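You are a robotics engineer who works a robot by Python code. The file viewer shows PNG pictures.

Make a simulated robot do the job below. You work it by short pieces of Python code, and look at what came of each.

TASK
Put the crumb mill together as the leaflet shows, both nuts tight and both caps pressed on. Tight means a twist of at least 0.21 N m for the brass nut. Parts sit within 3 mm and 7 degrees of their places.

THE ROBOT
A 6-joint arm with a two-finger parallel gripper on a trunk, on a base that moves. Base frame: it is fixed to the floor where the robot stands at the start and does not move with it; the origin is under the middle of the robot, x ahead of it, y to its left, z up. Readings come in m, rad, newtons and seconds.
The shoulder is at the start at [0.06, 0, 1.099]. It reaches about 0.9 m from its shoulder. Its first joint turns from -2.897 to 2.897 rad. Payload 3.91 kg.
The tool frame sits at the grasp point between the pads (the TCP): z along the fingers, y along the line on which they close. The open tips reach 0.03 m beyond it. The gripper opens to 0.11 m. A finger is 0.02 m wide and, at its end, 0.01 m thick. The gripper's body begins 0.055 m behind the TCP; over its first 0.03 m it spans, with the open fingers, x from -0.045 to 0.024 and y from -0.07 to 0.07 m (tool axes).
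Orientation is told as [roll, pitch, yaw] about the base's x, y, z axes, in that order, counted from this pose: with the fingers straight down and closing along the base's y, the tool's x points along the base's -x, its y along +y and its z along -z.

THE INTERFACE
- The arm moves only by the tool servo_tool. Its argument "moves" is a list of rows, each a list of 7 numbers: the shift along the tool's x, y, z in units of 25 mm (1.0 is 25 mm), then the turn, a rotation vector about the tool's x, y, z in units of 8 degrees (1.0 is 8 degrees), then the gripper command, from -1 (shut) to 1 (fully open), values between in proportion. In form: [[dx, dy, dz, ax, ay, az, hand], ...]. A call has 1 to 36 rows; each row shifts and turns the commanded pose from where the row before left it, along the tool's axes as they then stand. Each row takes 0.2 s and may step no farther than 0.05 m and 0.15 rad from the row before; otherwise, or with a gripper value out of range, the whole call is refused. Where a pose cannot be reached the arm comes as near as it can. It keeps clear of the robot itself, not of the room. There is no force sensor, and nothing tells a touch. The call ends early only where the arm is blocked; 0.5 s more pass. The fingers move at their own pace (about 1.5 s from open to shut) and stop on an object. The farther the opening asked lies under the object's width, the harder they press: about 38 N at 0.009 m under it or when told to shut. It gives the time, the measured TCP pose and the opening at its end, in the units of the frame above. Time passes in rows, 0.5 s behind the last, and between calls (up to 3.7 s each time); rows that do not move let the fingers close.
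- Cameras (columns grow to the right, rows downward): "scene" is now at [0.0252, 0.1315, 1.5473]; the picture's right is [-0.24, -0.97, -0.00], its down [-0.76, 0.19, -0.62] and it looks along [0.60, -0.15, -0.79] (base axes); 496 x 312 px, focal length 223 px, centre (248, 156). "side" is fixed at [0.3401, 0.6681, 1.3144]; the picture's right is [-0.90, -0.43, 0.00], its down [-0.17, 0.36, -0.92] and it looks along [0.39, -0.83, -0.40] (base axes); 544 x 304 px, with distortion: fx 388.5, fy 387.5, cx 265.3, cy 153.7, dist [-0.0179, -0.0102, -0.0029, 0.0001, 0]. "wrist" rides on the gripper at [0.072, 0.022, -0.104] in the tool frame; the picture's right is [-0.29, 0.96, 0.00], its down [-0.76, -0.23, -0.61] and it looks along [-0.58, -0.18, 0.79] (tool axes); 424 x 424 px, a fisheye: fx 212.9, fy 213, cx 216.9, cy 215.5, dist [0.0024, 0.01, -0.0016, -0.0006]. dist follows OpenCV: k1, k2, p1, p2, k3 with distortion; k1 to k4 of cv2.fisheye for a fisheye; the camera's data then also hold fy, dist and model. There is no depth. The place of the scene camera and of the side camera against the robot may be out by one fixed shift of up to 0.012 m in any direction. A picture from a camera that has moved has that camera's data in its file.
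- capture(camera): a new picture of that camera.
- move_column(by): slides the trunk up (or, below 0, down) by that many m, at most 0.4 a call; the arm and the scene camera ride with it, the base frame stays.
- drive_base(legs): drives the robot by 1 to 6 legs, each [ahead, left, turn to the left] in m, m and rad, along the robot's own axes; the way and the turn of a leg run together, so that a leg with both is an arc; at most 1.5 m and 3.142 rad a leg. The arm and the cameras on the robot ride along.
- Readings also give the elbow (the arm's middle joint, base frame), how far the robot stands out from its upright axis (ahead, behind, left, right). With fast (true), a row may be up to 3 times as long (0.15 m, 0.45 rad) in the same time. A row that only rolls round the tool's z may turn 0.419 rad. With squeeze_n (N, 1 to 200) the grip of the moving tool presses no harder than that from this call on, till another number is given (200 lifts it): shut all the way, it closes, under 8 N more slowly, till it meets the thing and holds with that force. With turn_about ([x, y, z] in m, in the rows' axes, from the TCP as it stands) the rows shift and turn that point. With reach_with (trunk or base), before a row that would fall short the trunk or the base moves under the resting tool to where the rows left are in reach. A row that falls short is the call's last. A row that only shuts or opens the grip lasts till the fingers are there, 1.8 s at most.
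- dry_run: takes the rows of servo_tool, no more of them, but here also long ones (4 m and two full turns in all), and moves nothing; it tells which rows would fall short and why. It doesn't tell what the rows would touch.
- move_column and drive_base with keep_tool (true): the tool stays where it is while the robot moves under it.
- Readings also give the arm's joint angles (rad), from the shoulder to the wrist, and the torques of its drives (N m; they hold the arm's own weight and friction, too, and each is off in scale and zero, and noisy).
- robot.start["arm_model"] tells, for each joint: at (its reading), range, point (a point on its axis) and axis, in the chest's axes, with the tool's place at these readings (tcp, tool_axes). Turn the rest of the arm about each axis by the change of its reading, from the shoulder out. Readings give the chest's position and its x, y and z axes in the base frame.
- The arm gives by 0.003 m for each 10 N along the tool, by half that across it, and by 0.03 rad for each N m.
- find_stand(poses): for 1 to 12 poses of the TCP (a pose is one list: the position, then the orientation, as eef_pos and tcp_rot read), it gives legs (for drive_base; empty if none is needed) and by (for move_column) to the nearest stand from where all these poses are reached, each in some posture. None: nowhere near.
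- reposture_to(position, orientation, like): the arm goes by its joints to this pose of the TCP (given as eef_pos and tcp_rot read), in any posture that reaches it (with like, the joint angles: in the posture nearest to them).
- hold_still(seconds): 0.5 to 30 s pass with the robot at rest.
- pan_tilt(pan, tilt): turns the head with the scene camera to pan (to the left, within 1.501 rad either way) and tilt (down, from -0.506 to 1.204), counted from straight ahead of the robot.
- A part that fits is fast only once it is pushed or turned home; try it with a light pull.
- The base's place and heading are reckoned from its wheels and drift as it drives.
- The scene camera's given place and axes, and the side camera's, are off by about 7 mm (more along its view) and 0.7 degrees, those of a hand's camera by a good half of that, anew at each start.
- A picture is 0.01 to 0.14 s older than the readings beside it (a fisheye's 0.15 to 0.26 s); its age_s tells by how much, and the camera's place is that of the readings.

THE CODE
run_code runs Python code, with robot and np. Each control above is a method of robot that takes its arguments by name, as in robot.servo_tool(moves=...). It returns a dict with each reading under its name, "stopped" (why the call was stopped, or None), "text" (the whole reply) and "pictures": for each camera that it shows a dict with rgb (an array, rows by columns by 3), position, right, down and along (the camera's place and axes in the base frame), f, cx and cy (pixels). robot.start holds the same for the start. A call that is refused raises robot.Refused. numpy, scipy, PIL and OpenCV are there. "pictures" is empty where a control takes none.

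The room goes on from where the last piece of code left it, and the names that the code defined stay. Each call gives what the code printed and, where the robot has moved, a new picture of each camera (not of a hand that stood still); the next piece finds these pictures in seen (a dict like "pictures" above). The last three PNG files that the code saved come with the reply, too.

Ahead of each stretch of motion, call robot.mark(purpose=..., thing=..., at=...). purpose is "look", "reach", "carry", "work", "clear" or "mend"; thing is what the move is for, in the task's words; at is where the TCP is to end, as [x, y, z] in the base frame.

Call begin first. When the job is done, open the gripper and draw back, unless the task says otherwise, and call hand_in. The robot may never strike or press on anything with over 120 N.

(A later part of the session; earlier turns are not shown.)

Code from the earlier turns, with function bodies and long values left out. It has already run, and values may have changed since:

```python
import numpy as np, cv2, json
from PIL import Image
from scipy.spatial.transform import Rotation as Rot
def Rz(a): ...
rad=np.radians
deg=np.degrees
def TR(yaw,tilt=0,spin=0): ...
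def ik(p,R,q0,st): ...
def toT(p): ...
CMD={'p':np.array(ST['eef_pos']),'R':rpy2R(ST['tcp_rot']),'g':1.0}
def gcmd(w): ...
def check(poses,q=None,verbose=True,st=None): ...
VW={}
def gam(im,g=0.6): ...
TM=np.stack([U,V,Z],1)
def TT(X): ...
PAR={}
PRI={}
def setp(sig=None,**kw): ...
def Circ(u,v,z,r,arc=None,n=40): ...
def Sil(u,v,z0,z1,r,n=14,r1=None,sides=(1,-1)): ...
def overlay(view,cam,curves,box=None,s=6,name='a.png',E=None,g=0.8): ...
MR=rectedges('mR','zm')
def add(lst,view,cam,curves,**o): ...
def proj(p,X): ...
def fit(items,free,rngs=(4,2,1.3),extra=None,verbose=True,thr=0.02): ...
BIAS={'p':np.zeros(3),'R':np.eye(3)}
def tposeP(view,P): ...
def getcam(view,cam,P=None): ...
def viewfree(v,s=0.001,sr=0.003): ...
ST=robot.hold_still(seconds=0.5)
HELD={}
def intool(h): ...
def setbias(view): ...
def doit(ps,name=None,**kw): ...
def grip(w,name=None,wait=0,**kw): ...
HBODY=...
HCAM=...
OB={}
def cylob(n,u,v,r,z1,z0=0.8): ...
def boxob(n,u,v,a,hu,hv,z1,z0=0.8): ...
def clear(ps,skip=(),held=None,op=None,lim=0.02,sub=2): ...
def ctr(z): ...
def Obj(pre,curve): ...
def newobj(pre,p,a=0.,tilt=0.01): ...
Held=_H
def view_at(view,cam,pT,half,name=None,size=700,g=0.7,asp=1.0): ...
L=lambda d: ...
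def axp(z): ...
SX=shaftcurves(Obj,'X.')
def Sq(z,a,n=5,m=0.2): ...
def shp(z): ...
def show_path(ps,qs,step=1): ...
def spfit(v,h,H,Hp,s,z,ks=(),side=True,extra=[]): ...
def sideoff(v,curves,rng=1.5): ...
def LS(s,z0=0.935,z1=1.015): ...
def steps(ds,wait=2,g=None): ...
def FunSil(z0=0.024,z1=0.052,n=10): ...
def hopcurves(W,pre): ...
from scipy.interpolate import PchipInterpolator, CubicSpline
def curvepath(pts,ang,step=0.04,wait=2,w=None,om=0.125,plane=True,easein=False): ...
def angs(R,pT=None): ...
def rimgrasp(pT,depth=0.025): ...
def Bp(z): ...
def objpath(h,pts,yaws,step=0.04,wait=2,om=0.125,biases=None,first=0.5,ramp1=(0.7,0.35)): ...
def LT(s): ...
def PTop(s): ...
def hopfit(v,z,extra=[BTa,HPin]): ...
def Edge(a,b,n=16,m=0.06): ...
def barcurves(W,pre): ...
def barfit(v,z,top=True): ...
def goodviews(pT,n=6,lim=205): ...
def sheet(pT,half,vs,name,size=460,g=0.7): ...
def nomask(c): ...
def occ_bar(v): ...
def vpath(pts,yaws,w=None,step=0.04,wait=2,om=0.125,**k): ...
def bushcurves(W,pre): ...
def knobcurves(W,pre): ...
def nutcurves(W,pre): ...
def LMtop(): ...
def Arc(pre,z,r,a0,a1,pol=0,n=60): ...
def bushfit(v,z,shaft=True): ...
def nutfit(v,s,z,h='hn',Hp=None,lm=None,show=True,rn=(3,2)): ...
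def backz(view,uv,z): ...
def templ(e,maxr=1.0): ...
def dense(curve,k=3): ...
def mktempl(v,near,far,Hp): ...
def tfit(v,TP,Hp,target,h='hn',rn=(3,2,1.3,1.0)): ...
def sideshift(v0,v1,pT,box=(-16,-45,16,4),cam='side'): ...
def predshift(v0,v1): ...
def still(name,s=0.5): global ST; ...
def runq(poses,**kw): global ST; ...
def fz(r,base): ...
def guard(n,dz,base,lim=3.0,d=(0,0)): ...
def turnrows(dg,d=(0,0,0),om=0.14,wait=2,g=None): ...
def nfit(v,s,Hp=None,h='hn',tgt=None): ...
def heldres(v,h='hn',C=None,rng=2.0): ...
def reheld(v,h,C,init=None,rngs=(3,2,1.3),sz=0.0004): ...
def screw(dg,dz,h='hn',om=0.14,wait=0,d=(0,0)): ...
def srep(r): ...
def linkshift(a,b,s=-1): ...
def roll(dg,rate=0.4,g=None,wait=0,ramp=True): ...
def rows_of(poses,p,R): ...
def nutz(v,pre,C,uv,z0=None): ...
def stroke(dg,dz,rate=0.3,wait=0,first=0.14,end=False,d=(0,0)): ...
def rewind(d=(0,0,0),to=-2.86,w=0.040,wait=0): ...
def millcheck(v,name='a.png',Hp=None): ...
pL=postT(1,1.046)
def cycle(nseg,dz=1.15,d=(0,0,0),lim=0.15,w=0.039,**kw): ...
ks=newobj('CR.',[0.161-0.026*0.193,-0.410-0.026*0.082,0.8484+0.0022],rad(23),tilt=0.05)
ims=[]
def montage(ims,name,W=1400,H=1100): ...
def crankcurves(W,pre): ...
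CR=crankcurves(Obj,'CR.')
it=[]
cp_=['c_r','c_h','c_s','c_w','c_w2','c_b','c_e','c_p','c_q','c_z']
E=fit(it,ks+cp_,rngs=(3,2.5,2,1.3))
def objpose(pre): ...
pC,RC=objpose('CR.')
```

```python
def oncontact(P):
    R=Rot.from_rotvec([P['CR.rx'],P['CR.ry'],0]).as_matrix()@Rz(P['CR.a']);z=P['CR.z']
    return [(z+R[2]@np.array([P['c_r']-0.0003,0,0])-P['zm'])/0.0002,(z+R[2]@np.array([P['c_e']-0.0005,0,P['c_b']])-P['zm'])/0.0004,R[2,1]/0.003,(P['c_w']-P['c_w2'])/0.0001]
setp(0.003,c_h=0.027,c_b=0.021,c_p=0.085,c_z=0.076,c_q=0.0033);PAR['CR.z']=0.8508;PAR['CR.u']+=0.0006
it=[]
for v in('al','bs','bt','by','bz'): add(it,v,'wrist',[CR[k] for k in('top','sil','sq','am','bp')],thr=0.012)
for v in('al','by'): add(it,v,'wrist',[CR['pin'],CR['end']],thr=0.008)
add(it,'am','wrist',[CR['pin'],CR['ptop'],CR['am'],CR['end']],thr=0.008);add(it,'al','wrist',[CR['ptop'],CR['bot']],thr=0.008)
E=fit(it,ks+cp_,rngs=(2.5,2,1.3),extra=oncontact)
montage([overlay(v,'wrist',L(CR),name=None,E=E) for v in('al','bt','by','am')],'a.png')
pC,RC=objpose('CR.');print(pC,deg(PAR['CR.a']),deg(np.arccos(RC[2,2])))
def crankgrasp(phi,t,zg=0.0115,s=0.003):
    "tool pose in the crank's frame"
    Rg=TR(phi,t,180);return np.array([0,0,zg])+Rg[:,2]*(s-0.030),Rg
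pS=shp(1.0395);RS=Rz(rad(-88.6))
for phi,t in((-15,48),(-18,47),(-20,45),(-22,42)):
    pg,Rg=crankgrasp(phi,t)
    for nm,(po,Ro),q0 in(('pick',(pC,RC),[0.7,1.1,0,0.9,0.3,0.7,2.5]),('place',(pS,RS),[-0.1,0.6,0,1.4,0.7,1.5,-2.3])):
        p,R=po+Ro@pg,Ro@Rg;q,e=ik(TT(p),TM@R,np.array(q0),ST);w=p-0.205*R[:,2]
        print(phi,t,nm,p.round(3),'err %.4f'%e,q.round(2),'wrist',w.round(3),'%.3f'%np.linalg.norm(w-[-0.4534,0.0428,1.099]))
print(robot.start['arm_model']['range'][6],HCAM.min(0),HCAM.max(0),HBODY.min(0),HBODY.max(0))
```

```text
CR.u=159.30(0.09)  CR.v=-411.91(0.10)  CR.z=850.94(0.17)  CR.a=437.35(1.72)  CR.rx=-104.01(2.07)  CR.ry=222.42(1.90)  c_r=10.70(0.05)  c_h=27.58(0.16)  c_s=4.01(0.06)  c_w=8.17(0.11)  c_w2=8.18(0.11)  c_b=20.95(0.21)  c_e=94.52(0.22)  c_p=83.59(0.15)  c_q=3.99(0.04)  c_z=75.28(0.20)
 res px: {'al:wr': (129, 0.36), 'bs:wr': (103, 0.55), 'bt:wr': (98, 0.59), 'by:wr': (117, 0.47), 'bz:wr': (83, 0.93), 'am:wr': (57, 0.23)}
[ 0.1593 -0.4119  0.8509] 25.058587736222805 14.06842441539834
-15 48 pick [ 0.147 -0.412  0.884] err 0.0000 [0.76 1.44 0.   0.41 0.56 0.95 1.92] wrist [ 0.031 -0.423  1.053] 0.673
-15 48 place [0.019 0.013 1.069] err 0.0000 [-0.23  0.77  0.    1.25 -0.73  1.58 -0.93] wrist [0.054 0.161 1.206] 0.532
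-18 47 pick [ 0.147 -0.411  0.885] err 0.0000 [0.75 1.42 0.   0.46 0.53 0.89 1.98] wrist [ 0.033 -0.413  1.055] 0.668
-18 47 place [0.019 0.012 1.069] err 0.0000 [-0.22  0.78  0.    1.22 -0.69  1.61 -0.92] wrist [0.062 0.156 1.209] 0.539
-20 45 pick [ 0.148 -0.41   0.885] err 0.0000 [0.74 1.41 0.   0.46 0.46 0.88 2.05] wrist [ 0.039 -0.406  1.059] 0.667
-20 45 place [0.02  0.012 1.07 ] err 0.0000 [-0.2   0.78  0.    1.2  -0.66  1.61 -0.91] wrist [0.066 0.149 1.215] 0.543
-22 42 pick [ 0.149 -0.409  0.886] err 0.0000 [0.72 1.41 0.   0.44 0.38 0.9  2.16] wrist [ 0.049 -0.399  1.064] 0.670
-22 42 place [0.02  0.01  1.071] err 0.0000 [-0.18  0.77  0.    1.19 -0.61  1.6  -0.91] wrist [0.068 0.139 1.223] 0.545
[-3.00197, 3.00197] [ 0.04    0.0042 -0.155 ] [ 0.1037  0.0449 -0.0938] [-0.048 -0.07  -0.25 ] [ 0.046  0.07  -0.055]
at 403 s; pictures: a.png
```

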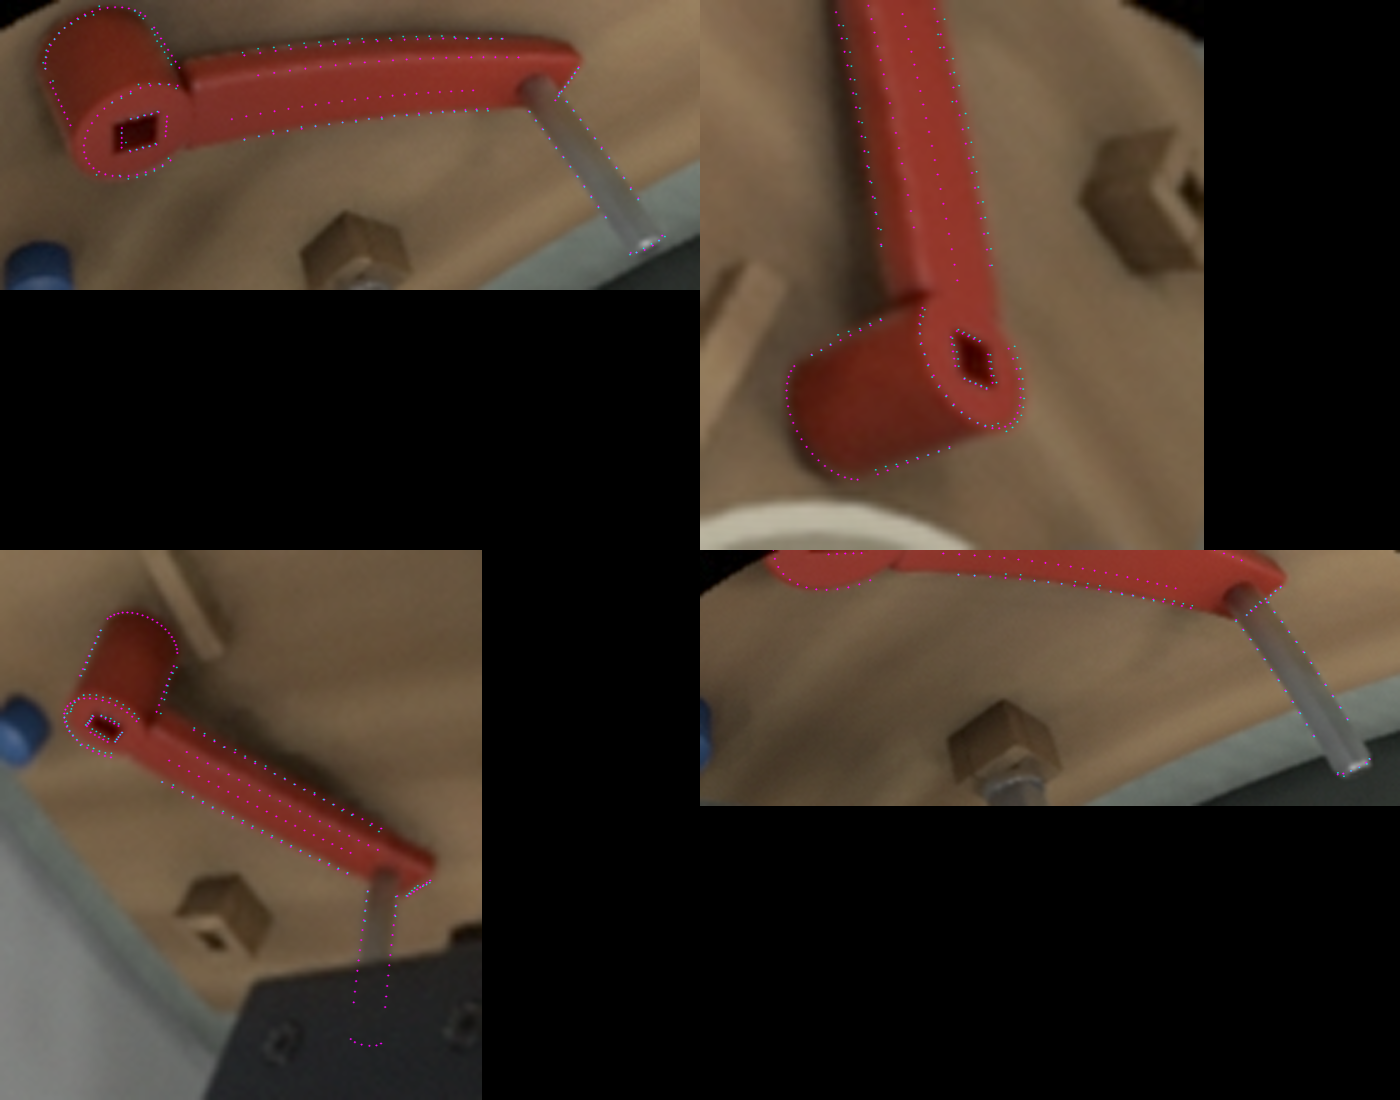

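```python
from scipy.spatial.transform import RotationSpline
def posepath(W,step=0.04,om=0.14,wait=3,w=None,ramp0=(0.5,),ramp1=(0.7,0.4,0.2),start=True,d=None):
    "smooth path through commanded (pT,RT) poses, from the present command"
    if start: W=[(toT(CMD['p']),TM.T@CMD['R'])]+list(W)
    P=np.array([x[0] for x in W]);Rr=Rot.from_matrix(np.array([x[1] for x in W]))
    if d is None: d=np.r_[0,np.cumsum(np.hypot(np.linalg.norm(np.diff(P,axis=0),axis=1),0.03*(Rr[1:]*Rr[:-1].inv()).magnitude())+1e-4)]
    f=PchipInterpolator(d,P);qs=Rr.as_quat()
    for i in range(1,len(qs)):
        if qs[i]@qs[i-1]<0: qs[i]*=-1
    fq=PchipInterpolator(d,qs);s=np.linspace(0,d[-1],800);X=f(s);Q=Rot.from_quat(fq(s))
    stp=np.interp(s,d,step) if np.ndim(step) else step+0*s
    c=np.r_[0,np.cumsum(np.maximum(np.linalg.norm(np.diff(X,axis=0),axis=1)/stp[1:],(Q[1:]*Q[:-1].inv()).magnitude()/om))];tot=c[-1]
    n=max(int(np.ceil(tot-sum(ramp0)-sum(ramp1))),0);v=np.array(list(ramp0)+[1.]*n+list(ramp1));cs=np.cumsum(v)/v.sum()*tot;out=[]
    for x in cs:
        ss=np.interp(x,c,s);g=CMD['g'] if w is None else gcmd(w if np.ndim(w)==0 else w[min(np.searchsorted(d,ss-1e-9),len(w))-1])
        out.append((TT(f(ss)),TM@Rot.from_quat(fq(ss)).as_matrix(),g))
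    return out+[out[-1]]*wait
def TRT(h,t,s): return TR(h,t,s)
cylob('nutL',pL[0],pL[1],0.0152,1.0462,1.029);cylob('bcap',0.170,-0.476,0.009,0.865);cylob('kcap',0.249,-0.284,0.009,0.863)
print(OB['crankpin'],OB['crankhub'],OB['wall'],OB['shelf'])
pg,Rg=crankgrasp(-17,46);pG,RG=pC+RC@pg,RC@Rg
c0=toT(CMD['p']);RT0=TM.T@CMD['R'];y0=deg(np.arctan2(-RT0[1,0],-RT0[0,0]));print(y0)
z=RG[:,2];hG=deg(np.arctan2(z[1],z[0]));tG=deg(np.arccos(-z[2]));Rs=TR(hG,tG,0).T@RG;sG=-deg(np.arctan2(Rs[1,0],Rs[0,0]));print(hG,tG,sG,np.abs(TR(hG,tG,sG)-RG).max())
sG=(sG-360) if sG>0 else sG
hov=pG-RG[:,2]*0.032
W=[(c0+[0,0,0.03],TR(0,0,y0-4)),(c0+[0.004,-0.03,0.062],TR(0,1,y0-14)),([0.03,-0.07,1.125],TR(0,7,y0-32)),([0.075,-0.24,1.07],TR(0,19,y0-60)),(hov+[-0.012,0.03,0.06],TR(hG,tG-2,sG+10)),(hov,RG)]
W=[(np.array(p,float),R) for p,R in W]
ps=posepath(W,w=0.042);qs=check(ps);show_path(ps,qs,2);clear(ps,lim=0.03)
```

```text
('c', np.float64(0.24787759433993362), np.float64(-0.36970875709450735), 0.005, 0.8, np.float64(0.907192812174817)) ('c', np.float64(0.1611479150133147), np.float64(-0.4101868497344739), 0.012, 0.8, np.float64(0.8747354817281774)) ('b', 0, -0.75, 0, 1, 0.2, 0.8, 2.0) ('b', 0.6, 0, 0, 0.275, 0.6, 0.8, 0.95)
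-85.78413820789562
2.1792163227422847 32.750300709741715 -172.44926872229593 3.3306690738754696e-16
rows 21 worst ik err 0.0000 q end [0.77 1.34 0.   0.54 0.52 0.92 1.96] min [-0.07  0.49  0.    0.54  0.    0.92  1.6 ] max [0.77 1.34 0.   1.38 0.52 1.31 1.96] max dq 0.1
0 [0.0114 0.0737 1.0806] head -0.3 tilt 0.1 bear 3.8 [-0.07  0.53  0.    1.38  0.    1.23  1.6 ] 42
2 [0.0176 0.0255 1.1235] head -0.4 tilt 1.8 bear -2.1 [0.04 0.49 0.   1.31 0.   1.31 1.77] 42
4 [ 0.0274 -0.0535  1.125 ] head -0.5 tilt 6.1 bear -11.3 [0.21 0.5  0.   1.29 0.02 1.24 1.8 ] 42
6 [ 0.0433 -0.1306  1.1154] head 0.9 tilt 10.8 bear -19.2 [0.36 0.57 0.   1.23 0.08 1.17 1.85] 42
8 [ 0.0639 -0.2023  1.0874] head 0.0 tilt 16.1 bear -25.3 [0.49 0.68 0.   1.15 0.15 1.06 1.9 ] 42
10 [ 0.0841 -0.272   1.0545] head 0.6 tilt 21.6 bear -30.4 [0.6  0.82 0.   1.04 0.26 0.99 1.89] 42
12 [ 0.1034 -0.3377  1.014 ] head 2.2 tilt 27.1 bear -34.3 [0.69 1.   0.   0.87 0.39 0.95 1.83] 42
14 [ 0.1213 -0.391   0.9582] head 2.0 tilt 31.4 bear -37.0 [0.75 1.2  0.   0.67 0.48 0.93 1.86] 42
16 [ 0.1287 -0.4093  0.9191] head 2.2 tilt 32.6 bear -37.8 [0.77 1.31 0.   0.56 0.51 0.92 1.94] 42
18 [ 0.1299 -0.4119  0.9117] head 2.2 tilt 32.8 bear -37.9 [0.77 1.34 0.   0.54 0.52 0.92 1.96] 42
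20 [ 0.1299 -0.4119  0.9117] head 2.2 tilt 32.8 bear -37.9 [0.77 1.34 0.   0.54 0.52 0.92 1.96] 42
 clear mm: {'fing-nutL': (5.3, 0), 'fing-topbar': (13.7, 0), 'fing-postL': (16.5, 0), 'fing-crankhub': (17.3, 17), 'fing-shaft': (18.9, 3), 'fing-lspL': (22.9, 0)}
at 403 s; pictures: none, as the robot has not moved
```

```python
robot.mark(purpose='clear',thing='second brass nut',at=[float(x) for x in ps[1][0]])
runq([(CMD['p'],CMD['R'],gcmd(0.042))])
robot.mark(purpose='reach',thing='crank',at=[float(x) for x in TT(pG)])
doit(ps,'dq')
Image.fromarray(cv2.resize(gam(VW['dq']['wrist']['rgb'],0.7),None,fx=2.5,fy=2.5,interpolation=cv2.INTER_CUBIC)).save('b.png')
overlay('dq','wrist',L(CR),name='a.png')
view_at('dq','side',ctr(1.03) if len(ctr(1.03))==3 else np.r_[ctr(1.03),1.03],0.06,'c.png',size=600,asp=1.6)
```

```text
t 408.3 open 0.0419 stopped None q [0.77, 1.332, 0.0, 0.538, 0.515, 0.923, 1.955] tau [1.57, -25.52, 0.19, -7.19, 0.0, -0.5, 0.23]
 err(T) mm [-0.6 -3.2  2. ] rot deg [0.01 0.06 0.12] T [ 0.1293 -0.4152  0.9137]
at 408 s; pictures: scene, wrist, side, b.png, a.png, c.png
```

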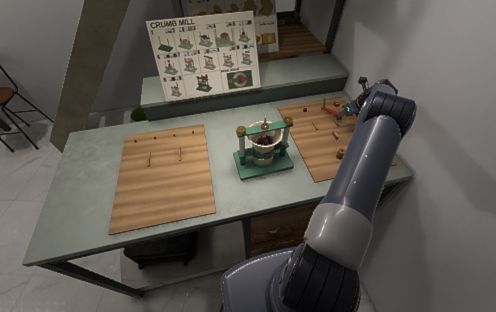

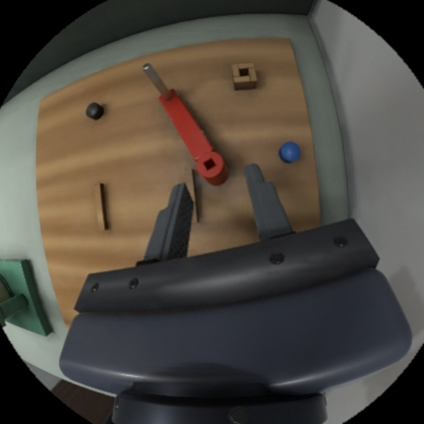

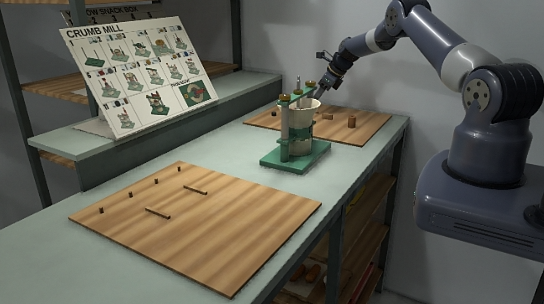

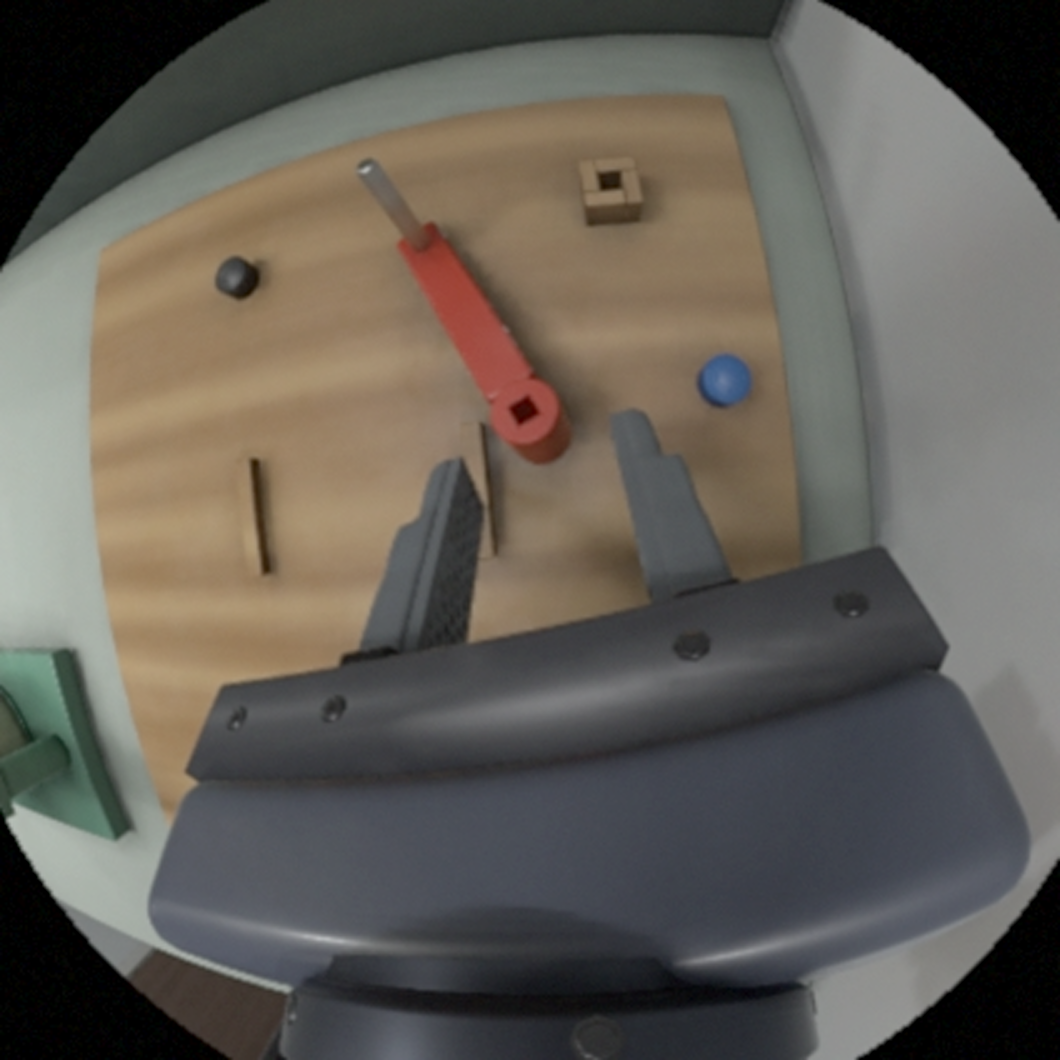

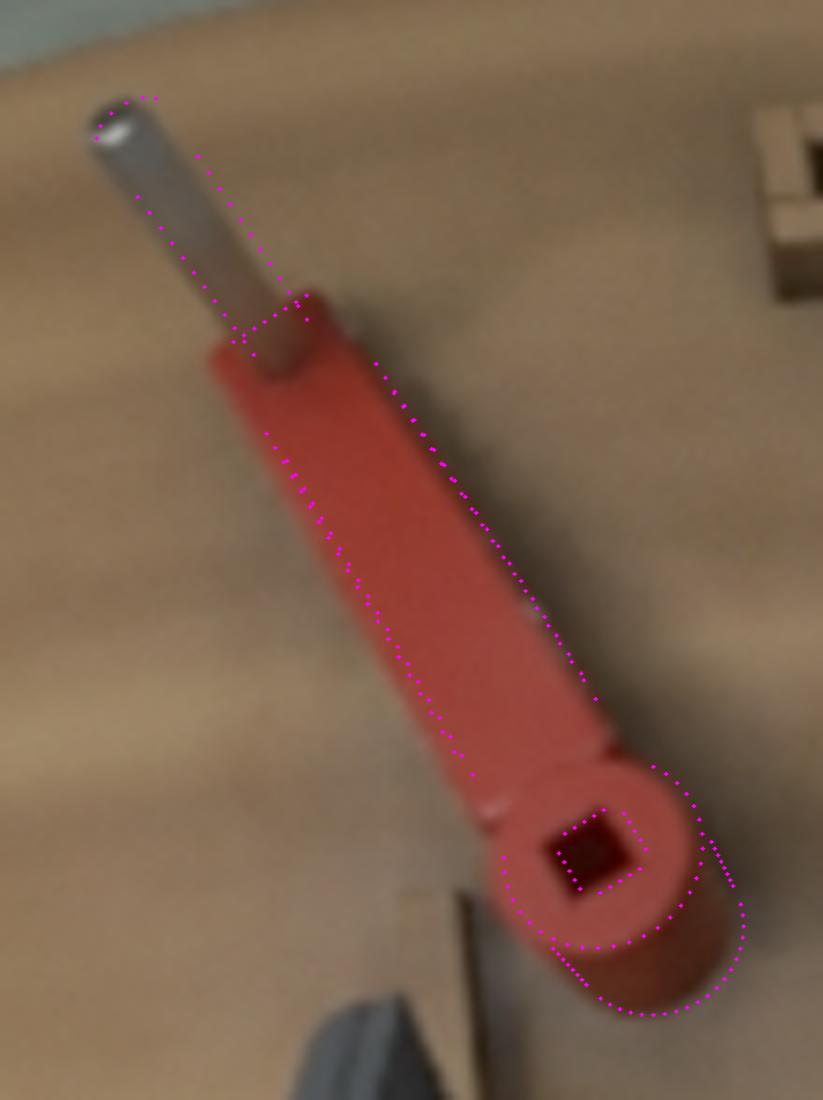

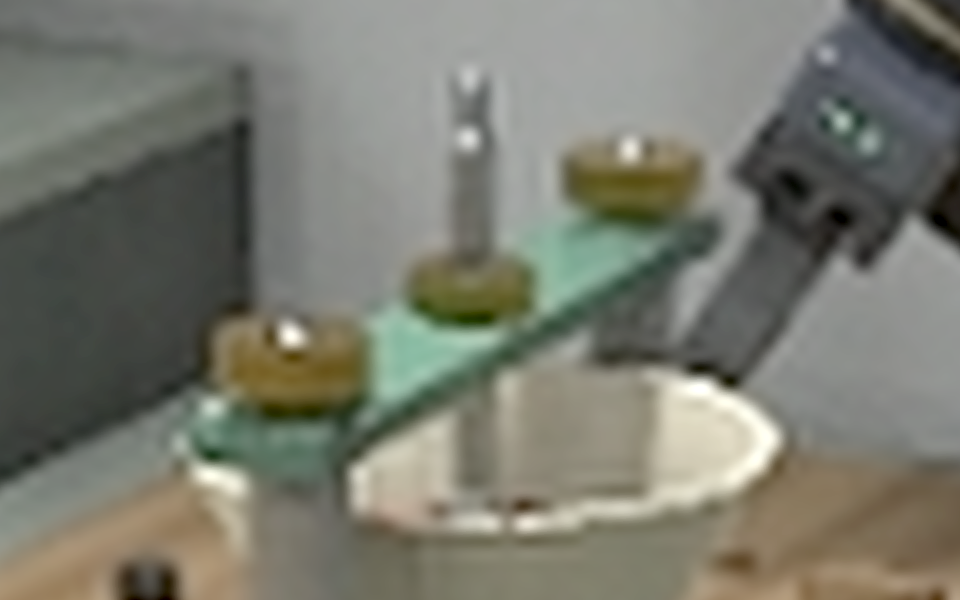

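```python
VW['dq'].pop('occ_wrist',None)
kv=viewfree('dq',0.002,0.003)
it0=[];add(it0,'dq','wrist',[MR['left'],MR['far'],MR['right']]);E=fit(it0,kv,rngs=(4,2,1.3))
itq=[];add(itq,'dq','wrist',[CR[k] for k in('top','sil','bot','sq','am','ap','end','pin','ptop')],thr=0.012,w=1.5)
E=fit(it0+itq,kv+ks[:2]+['CR.a'],rngs=(3,2),verbose=False)
vs=[]
for v in('al','am','bs','bt','by','bz'):
    for k in('du','dv','dz','ru','rv','rz'):
        kk=v+'.'+k;PAR.setdefault(kk,0.);PRI[kk]=(PAR[kk],0.0006 if k[0]=='d' else 0.002);vs.append(kk)
E=fit(it0+itq+it,kv+ks+cp_+vs,rngs=(2,1.5,1.2),extra=oncontact,verbose=kv+ks+cp_)
setbias('dq');pC,RC=objpose('CR.');print(pC,deg(PAR['CR.a']),deg(np.arccos(RC[2,2])))
overlay('dq','wrist',L(CR),name='a.png',E=E)
ps_=np.array([0.135,-0.39,0.852]);print(goodviews(ps_,9));sheet(ps_,0.04,['dq','bs','bt','by','bz','cx'],'b.png')
```

```text
dq.du=-2.78(0.49)  dq.dv=-1.33(0.46)  dq.dz=2.24(0.43)  dq.ru=-2.56(2.45)  dq.rv=0.64(1.73)  dq.rz=-1.86(1.56)
 res px: {'dq:wr': (52, 0.24)}
dq.du=-1.76(0.26)  dq.dv=-2.13(0.26)  dq.dz=1.20(0.26)  dq.ru=2.30(1.41)  dq.rv=0.42(1.30)  dq.rz=-3.33(1.32)  CR.u=157.53(0.24)  CR.v=-412.21(0.19)  CR.z=850.91(0.18)  CR.a=433.16(1.41)  CR.rx=-99.73(1.68)  CR.ry=219.72(1.58)  c_r=10.90(0.03)  c_h=27.81(0.18)  c_s=4.09(0.04)  c_w=8.35(0.06)  c_w2=8.27(0.06)  c_b=21.02(0.20)  c_e=95.45(0.21)  c_p=84.99(0.18)  c_q=3.97(0.03)  c_z=75.56(0.22)
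 res px: {'dq:wr': (210, 0.31), 'al:wr': (149, 0.3), 'bs:wr': (84, 0.24), 'bt:wr': (79, 0.27), 'by:wr': (104, 0.38), 'bz:wr': (91, 0.24), 'am:wr': (56, 0.11)}
 bias dq [-0.   -3.8   3.23] [ 0.09 -0.03 -0.12]
[ 0.1575 -0.4122  0.8509] 24.81844933231752 13.825054884019657
[(0.21, 'bt'), (0.235, 'bz'), (0.255, 'bs'), (0.256, 'by'), (0.442, 'p'), (0.445, 'dg'), (0.452, 'cx'), (0.457, 'br'), (0.47, 'de')]
at 408 s; pictures: a.png, b.png
```

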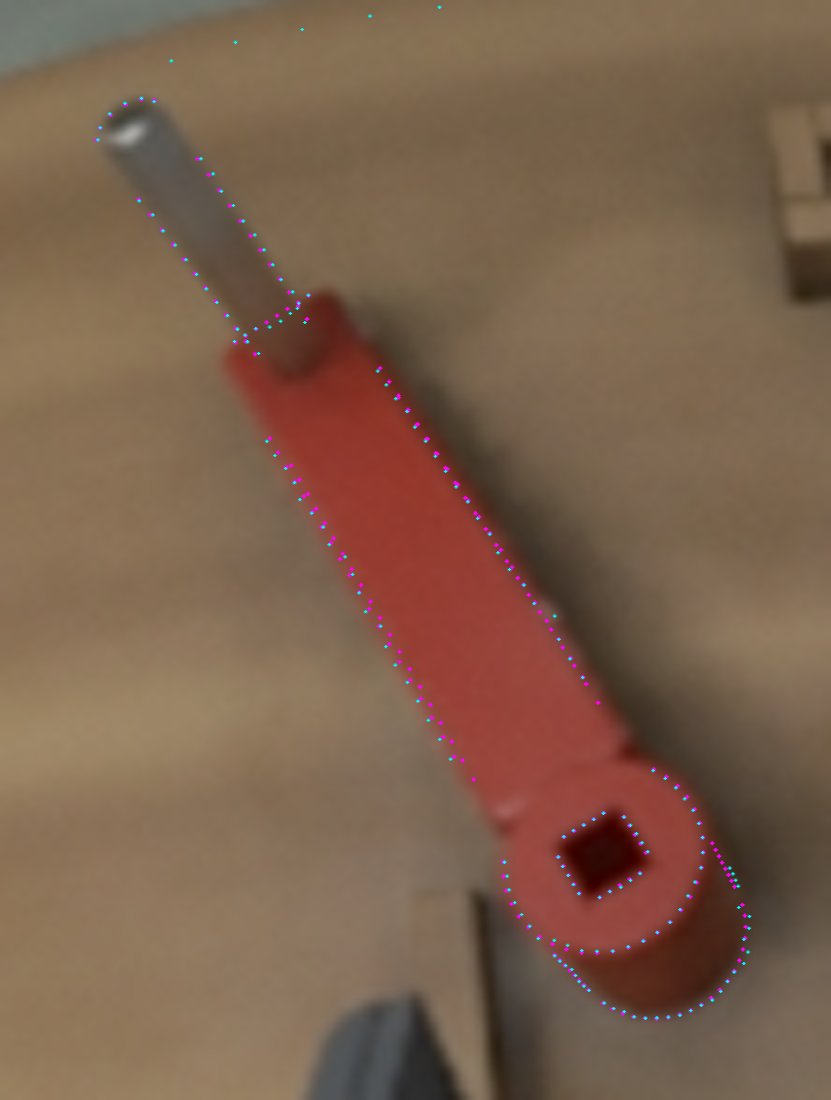

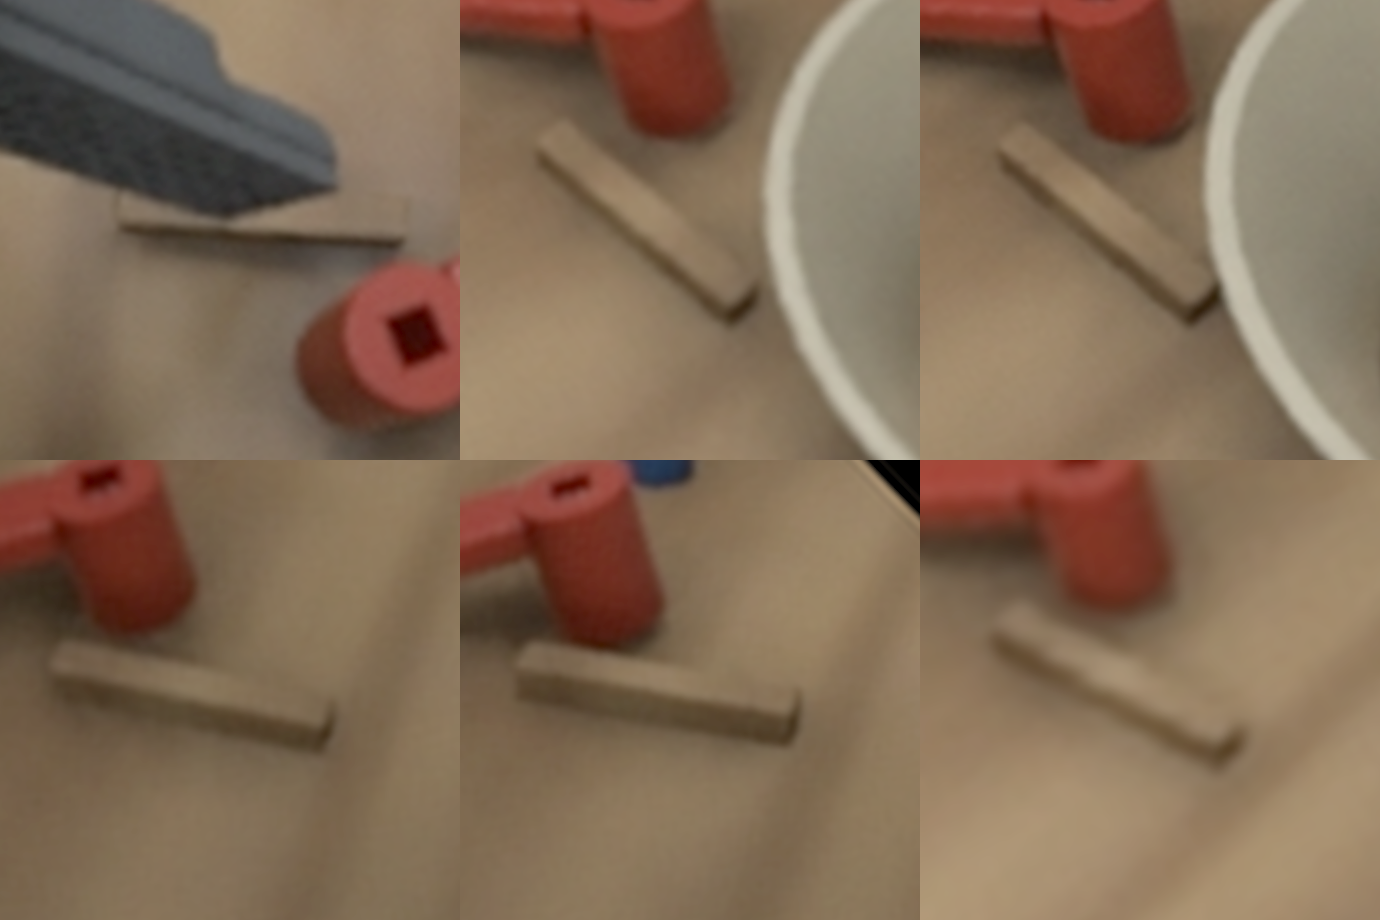

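```python
q_=backz('dq',np.array([[193.5,169.2],[199.,222.]]),0.8544);print(q_)
mid=q_.mean(0);an=np.arctan2(*(q_[0]-q_[1])[1::-1]);boxob('rest1',mid[0]-0.004*np.sin(an),mid[1]+0.004*np.cos(an),an,0.026,0.004,0.8547);print(OB['rest1'])
OB.pop('crankhub',None)
pg,Rg=crankgrasp(-13,48,zg=0.015,s=0.001);pG,RG=pC+RC@pg,RC@Rg
def cm(p,R): return (np.array(p)-TM.T@BIAS['p'],TM.T@BIAS['R'].T@TM@R)
ps=posepath([cm(pG-RG[:,2]*0.018,RG),cm(pG,RG)],w=0.031,step=0.010,ramp1=(0.6,0.3));qs=check(ps);show_path(ps,qs);clear(ps,op=0.031,lim=0.02)
```

```text
[[ 0.1642 -0.3923  0.8544]
 [ 0.1158 -0.3921  0.8544]]
('b', np.float64(0.1400231418337247), np.float64(-0.388201123219631), np.float64(-0.004825157917521518), 0.026, 0.004, 0.8, 0.8547)
rows 8 worst ik err 0.0000 q end [0.77 1.44 0.   0.41 0.57 0.97 1.89] min [0.77 1.35 0.   0.41 0.55 0.94 1.87] max [0.78 1.44 0.   0.52 0.58 0.97 1.91] max dq 0.04
0 [ 0.1314 -0.4114  0.9076] head 5.2 tilt 33.7 bear -37.8 [0.77 1.35 0.   0.52 0.55 0.94 1.91] 31
1 [ 0.135  -0.4104  0.8997] head 7.8 tilt 34.6 bear -37.6 [0.78 1.39 0.   0.47 0.58 0.97 1.87] 31
2 [ 0.1396 -0.4097  0.8923] head 7.8 tilt 34.6 bear -37.3 [0.77 1.41 0.   0.45 0.58 0.97 1.88] 31
3 [ 0.1428 -0.4093  0.8881] head 7.8 tilt 34.6 bear -37.2 [0.77 1.43 0.   0.42 0.57 0.97 1.89] 31
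4 [ 0.1445 -0.4092  0.8861] head 7.8 tilt 34.6 bear -37.1 [0.77 1.44 0.   0.41 0.57 0.97 1.89] 31
5 [ 0.1445 -0.4092  0.8861] head 7.8 tilt 34.6 bear -37.1 [0.77 1.44 0.   0.41 0.57 0.97 1.89] 31
6 [ 0.1445 -0.4092  0.8861] head 7.8 tilt 34.6 bear -37.1 [0.77 1.44 0.   0.41 0.57 0.97 1.89] 31
7 [ 0.1445 -0.4092  0.8861] head 7.8 tilt 34.6 bear -37.1 [0.77 1.44 0.   0.41 0.57 0.97 1.89] 31
 clear mm: {'fing-rest1': (2.9, 4), 'fing-table': (10.5, 4)}
at 408 s; pictures: none, as the robot has not moved
```

```python
dv=np.array([0,-0.0008,0])
ps=posepath([cm(pG-RG[:,2]*0.018+dv,RG),cm(pG+dv,RG)],w=0.031,step=0.010,ramp1=(0.6,0.3))
doit(ps,'dr')
def crfit(v):
    VW[v].pop('occ_wrist',None);kv=viewfree(v,0.002,0.003)
    it0=[];add(it0,v,'wrist',[MR['left'],MR['far'],MR['right']]);add(it0,v,'wrist',[CR[k] for k in('top','sq','am','ap','end','pin','ptop')],thr=0.012,w=1.5)
    E=fit(it0,kv,rngs=(5,3,2,1.3));setbias(v);return E
E=crfit('dr');p,R=tposeP('dr',PAR)
print('tool - plan in tool mm',(RG.T@(p-pG)*1000).round(2),deg(Rot.from_matrix(RG.T@R).as_rotvec()).round(2))
overlay('dr','wrist',L(CR),name='a.png',E=E)
```

```text
t 410.0 open 0.0309 stopped None q [0.768, 1.433, 0.0, 0.414, 0.567, 0.974, 1.894] tau [1.93, -26.48, 0.04, -7.31, 0.15, -0.5, 0.2]
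 err(T) mm [-0.9 -1.3  1.5] rot deg [-0.13  0.17 -0.07] T [ 0.1436 -0.4113  0.8876]
dr.du=0.65(0.05)  dr.dv=-1.90(0.06)  dr.dz=-0.11(0.14)  dr.ru=0.81(0.69)  dr.rv=-0.19(1.04)  dr.rz=-2.87(0.70)
 res px: {'dr:wr': (174, 0.36)}
 bias dr [ 0.39 -2.2   4.48] [-0.06  0.04 -0.28]
tool - plan in tool mm [ 1.18 -0.64 -0.74] [-0.2  -0.11  0.05]
at 410 s; pictures: scene, wrist, side, a.png
```

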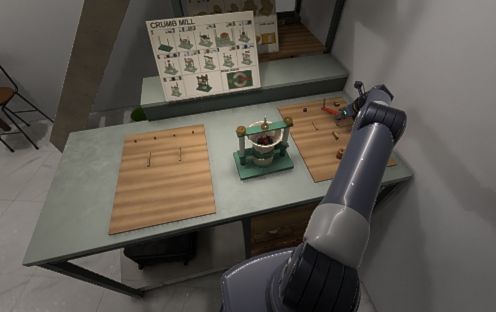

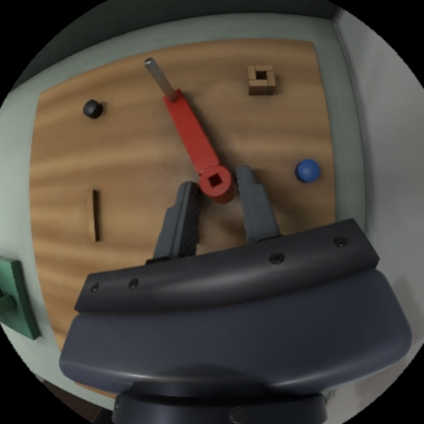

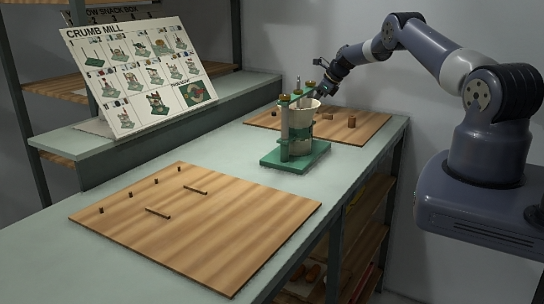

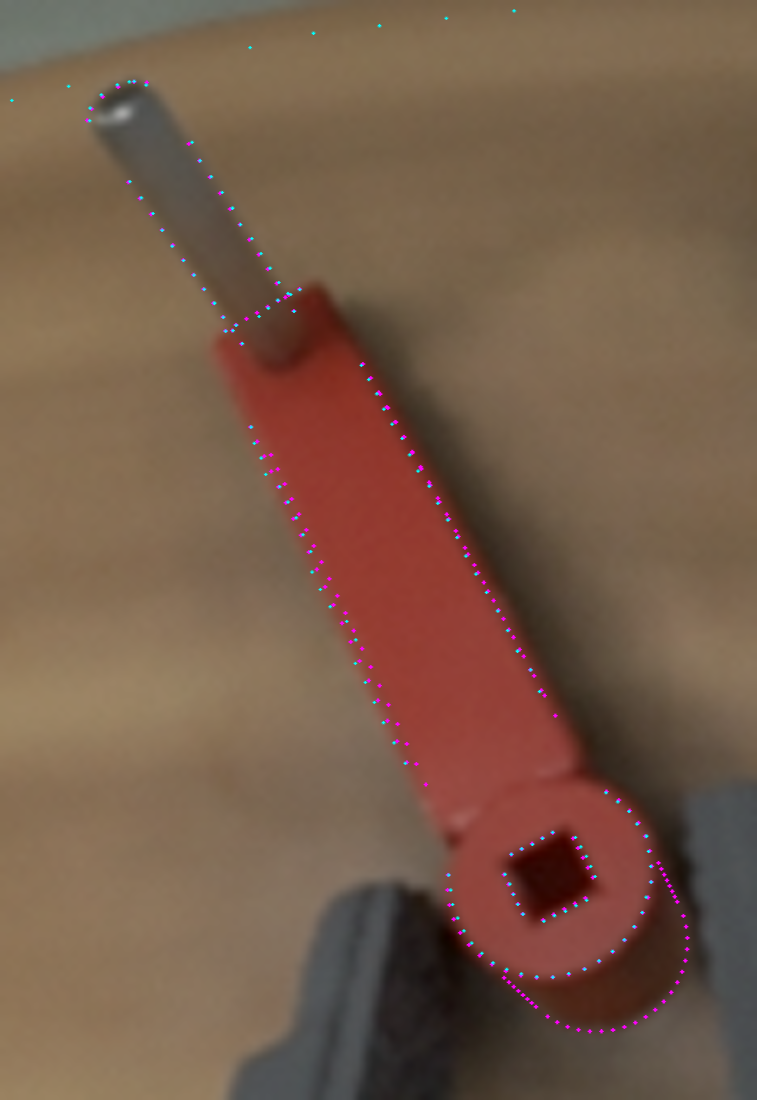

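```python
grip(0,'ds',wait=2)
def holdR(h,view,pT,RT,s=(0.001,0.001,0.0005),sr=(0.02,0.02,0.03)):
    p,R=tposeP(view,PAR);HELD[h]=(R.T@RT,R.T@(np.array(pT)-p));ks=[h+'.'+k for k in('x','y','z','rx','ry','rz')]
    for k,sg in zip(ks,list(s)+list(sr)): PAR[k]=0.;PRI[k]=(0.,sg)
    return ks
for k in('du','dv','dz','ru','rv','rz'): PAR['ds.'+k]=0.
kv=viewfree('ds',0.002,0.003);it0=[];add(it0,'ds','wrist',[MR['left'],MR['far'],MR['right']]);E=fit(it0,kv,rngs=(5,3,1.3));setbias('ds')
p,R=tposeP('dr',PAR);Rn,pn=R.T@RC,R.T@(pC-p);pn[1]-=(pn+Rn[:,2]*0.02)[1]
p,R=tposeP('ds',PAR);kh_=holdR('hc','ds',p+R@pn,R@Rn)
HC=crankcurves(Held,'hc')
def hcitems(v,keys=('top','sq','am','ap','end','pin','ptop'),**o):
    it=[];add(it,v,'wrist',[nomask(HC[k]) if k in('sq',) else HC[k] for k in keys],thr=0.012,**o);return it
E=fit(hcitems('ds'),kh_,rngs=(5,3,2,1.3));print(intool('hc'))
overlay('ds','wrist',L(HC),name='a.png',E=E)
```

```text
t 411.2 open 0.0205 stopped None q [0.768, 1.435, 0.0, 0.41, 0.565, 0.976, 1.895] tau [2.37, -25.58, 0.21, -7.29, 0.05, -0.52, 0.17]
 err(T) mm [-0.8 -1.2  1.4] rot deg [-0.14  0.28 -0.07] T [ 0.1437 -0.4112  0.8875]
ds.du=-1.87(0.46)  ds.dv=-1.19(0.45)  ds.dz=0.80(0.41)  ds.ru=-3.57(2.42)  ds.rv=0.64(1.60)  ds.rz=-2.46(1.68)
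 res px: {'ds:wr': (58, 0.22)}
 bias ds [-2.04 -1.34  5.3 ] [-0.26  0.14 -0.24]
hc.x=-0.16(0.20)  hc.y=0.92(0.11)  hc.z=0.20(0.31)  hc.rx=10.51(3.60)  hc.ry=0.12(3.09)  hc.rz=-11.83(1.68)
 res px: {'ds:wr': (105, 0.28)}
(array([-0.0124, -0.0009,  0.0394]), array([[ 0.6548, -0.1361,  0.7434],
       [-0.2164, -0.9762,  0.0119],
       [ 0.7241, -0.1687, -0.6687]]))
at 411 s; pictures: scene, wrist, side, a.png
```

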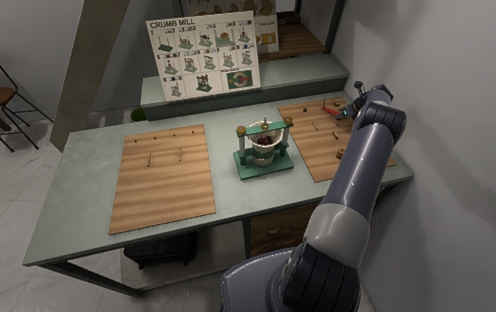

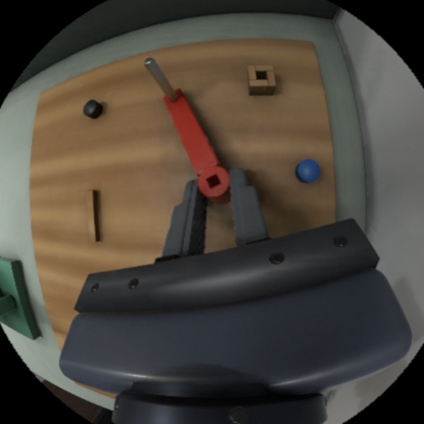

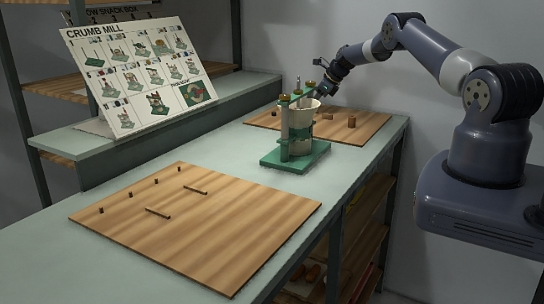

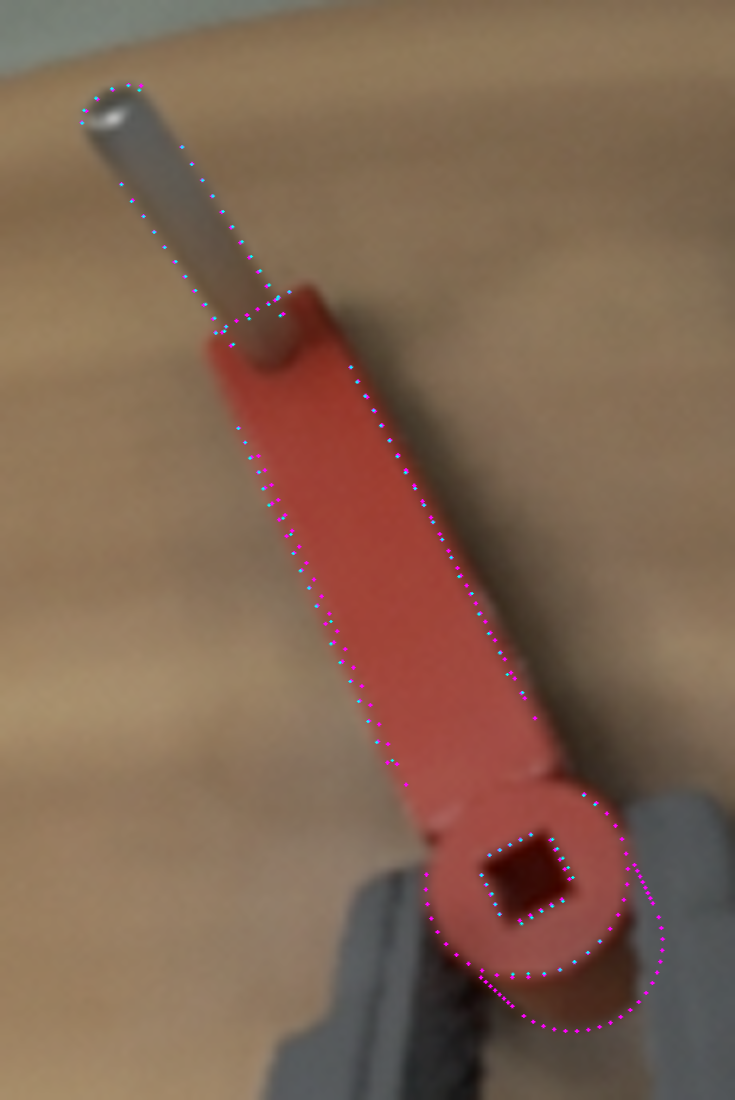

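```python
print(SX.keys())
print({k:round(v,5) for k,v in PAR.items() if k.startswith('x') or k.startswith('s')})
vsx=['dk','dl','dm','do','de','dd']
sheet(shp(1.055),0.028,vsx,'a.png')
ims=[]
for v in vsx[:4]:
    VW[v].pop('occ_wrist',None)
    c=getcam(v,'wrist');u=proj(c,TT(shp(1.055)[None]))[0].round().astype(int)
    ims.append(overlay(v,'wrist',L(SX),box=(u[0]-28,u[1]-26,u[0]+28,u[1]+26),s=12,name=None))
montage(ims,'b.png')
```

```text
dict_keys(['rnd', 'sq', 'sq2', 'pin'])
{'sc0': np.float64(0.00298), 'sc1': np.float64(0.00602), 'sc2': np.float64(0.00264), 'sc3': np.float64(0.01011), 'sc4': np.float64(-0.00429), 'sc5': np.float64(0.0071), 'sd0': np.float64(-0.00173), 'sd1': np.float64(0.01039), 'sd2': np.float64(0.0084), 'sd3': np.float64(-0.00256), 'sd4': np.float64(-0.00532), 'sd5': np.float64(0.00835), 'su': np.float64(0.12901), 'sv': np.float64(0.366), 'sa': np.float64(-0.02509), 'sz': np.float64(0.86432), 'shu': np.float64(0.01579), 'shv': np.float64(0.09579), 'shr': np.float64(0.00499), 'srz': np.float64(0.88234), 'sro': np.float64(0.03978), 'sri': np.float64(0.03415), 'sfz': 0.862, 'sfi': 0.027, 'sbr': np.float64(0.00798), 'sbi': np.float64(0.00469), 'sbz': np.float64(0.86427), 's1.du': np.float64(-0.00013), 's1.dv': np.float64(0.00021), 's1.dz': np.float64(1e-05), 's1.ru': np.float64(0.00134), 's1.rv': np.float64(0.00159), 's1.rz': np.float64(0.00152), 's.du': np.float64(0.00085), 's.dv': np.float64(-0.00039), 's.dz': np.float64(-0.00025), 's.ru': np.float64(-0.00123), 's.rv': np.float64(0.00155), 's.rz': np.float64(0.00018), 'x.du': np.float64(0.00161), 'x.dv': np.float64(-5e-05), 'x.dz': np.float64(0.00114), 'x.ru': np.float64(0.00026), 'x.rv': np.float64(0.00162), 'x.rz': np.float64(-0.00292), 'xr': np.float64(0.00499), 'xa': np.float64(0.00556), 'xb':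 np.float64(0.00353), 'xp': np.float64(0.00318), 'xj': np.float64(0.00395), 'xt': 0.0, 'sdx': 0.0}
at 411 s; pictures: a.png, b.png
```

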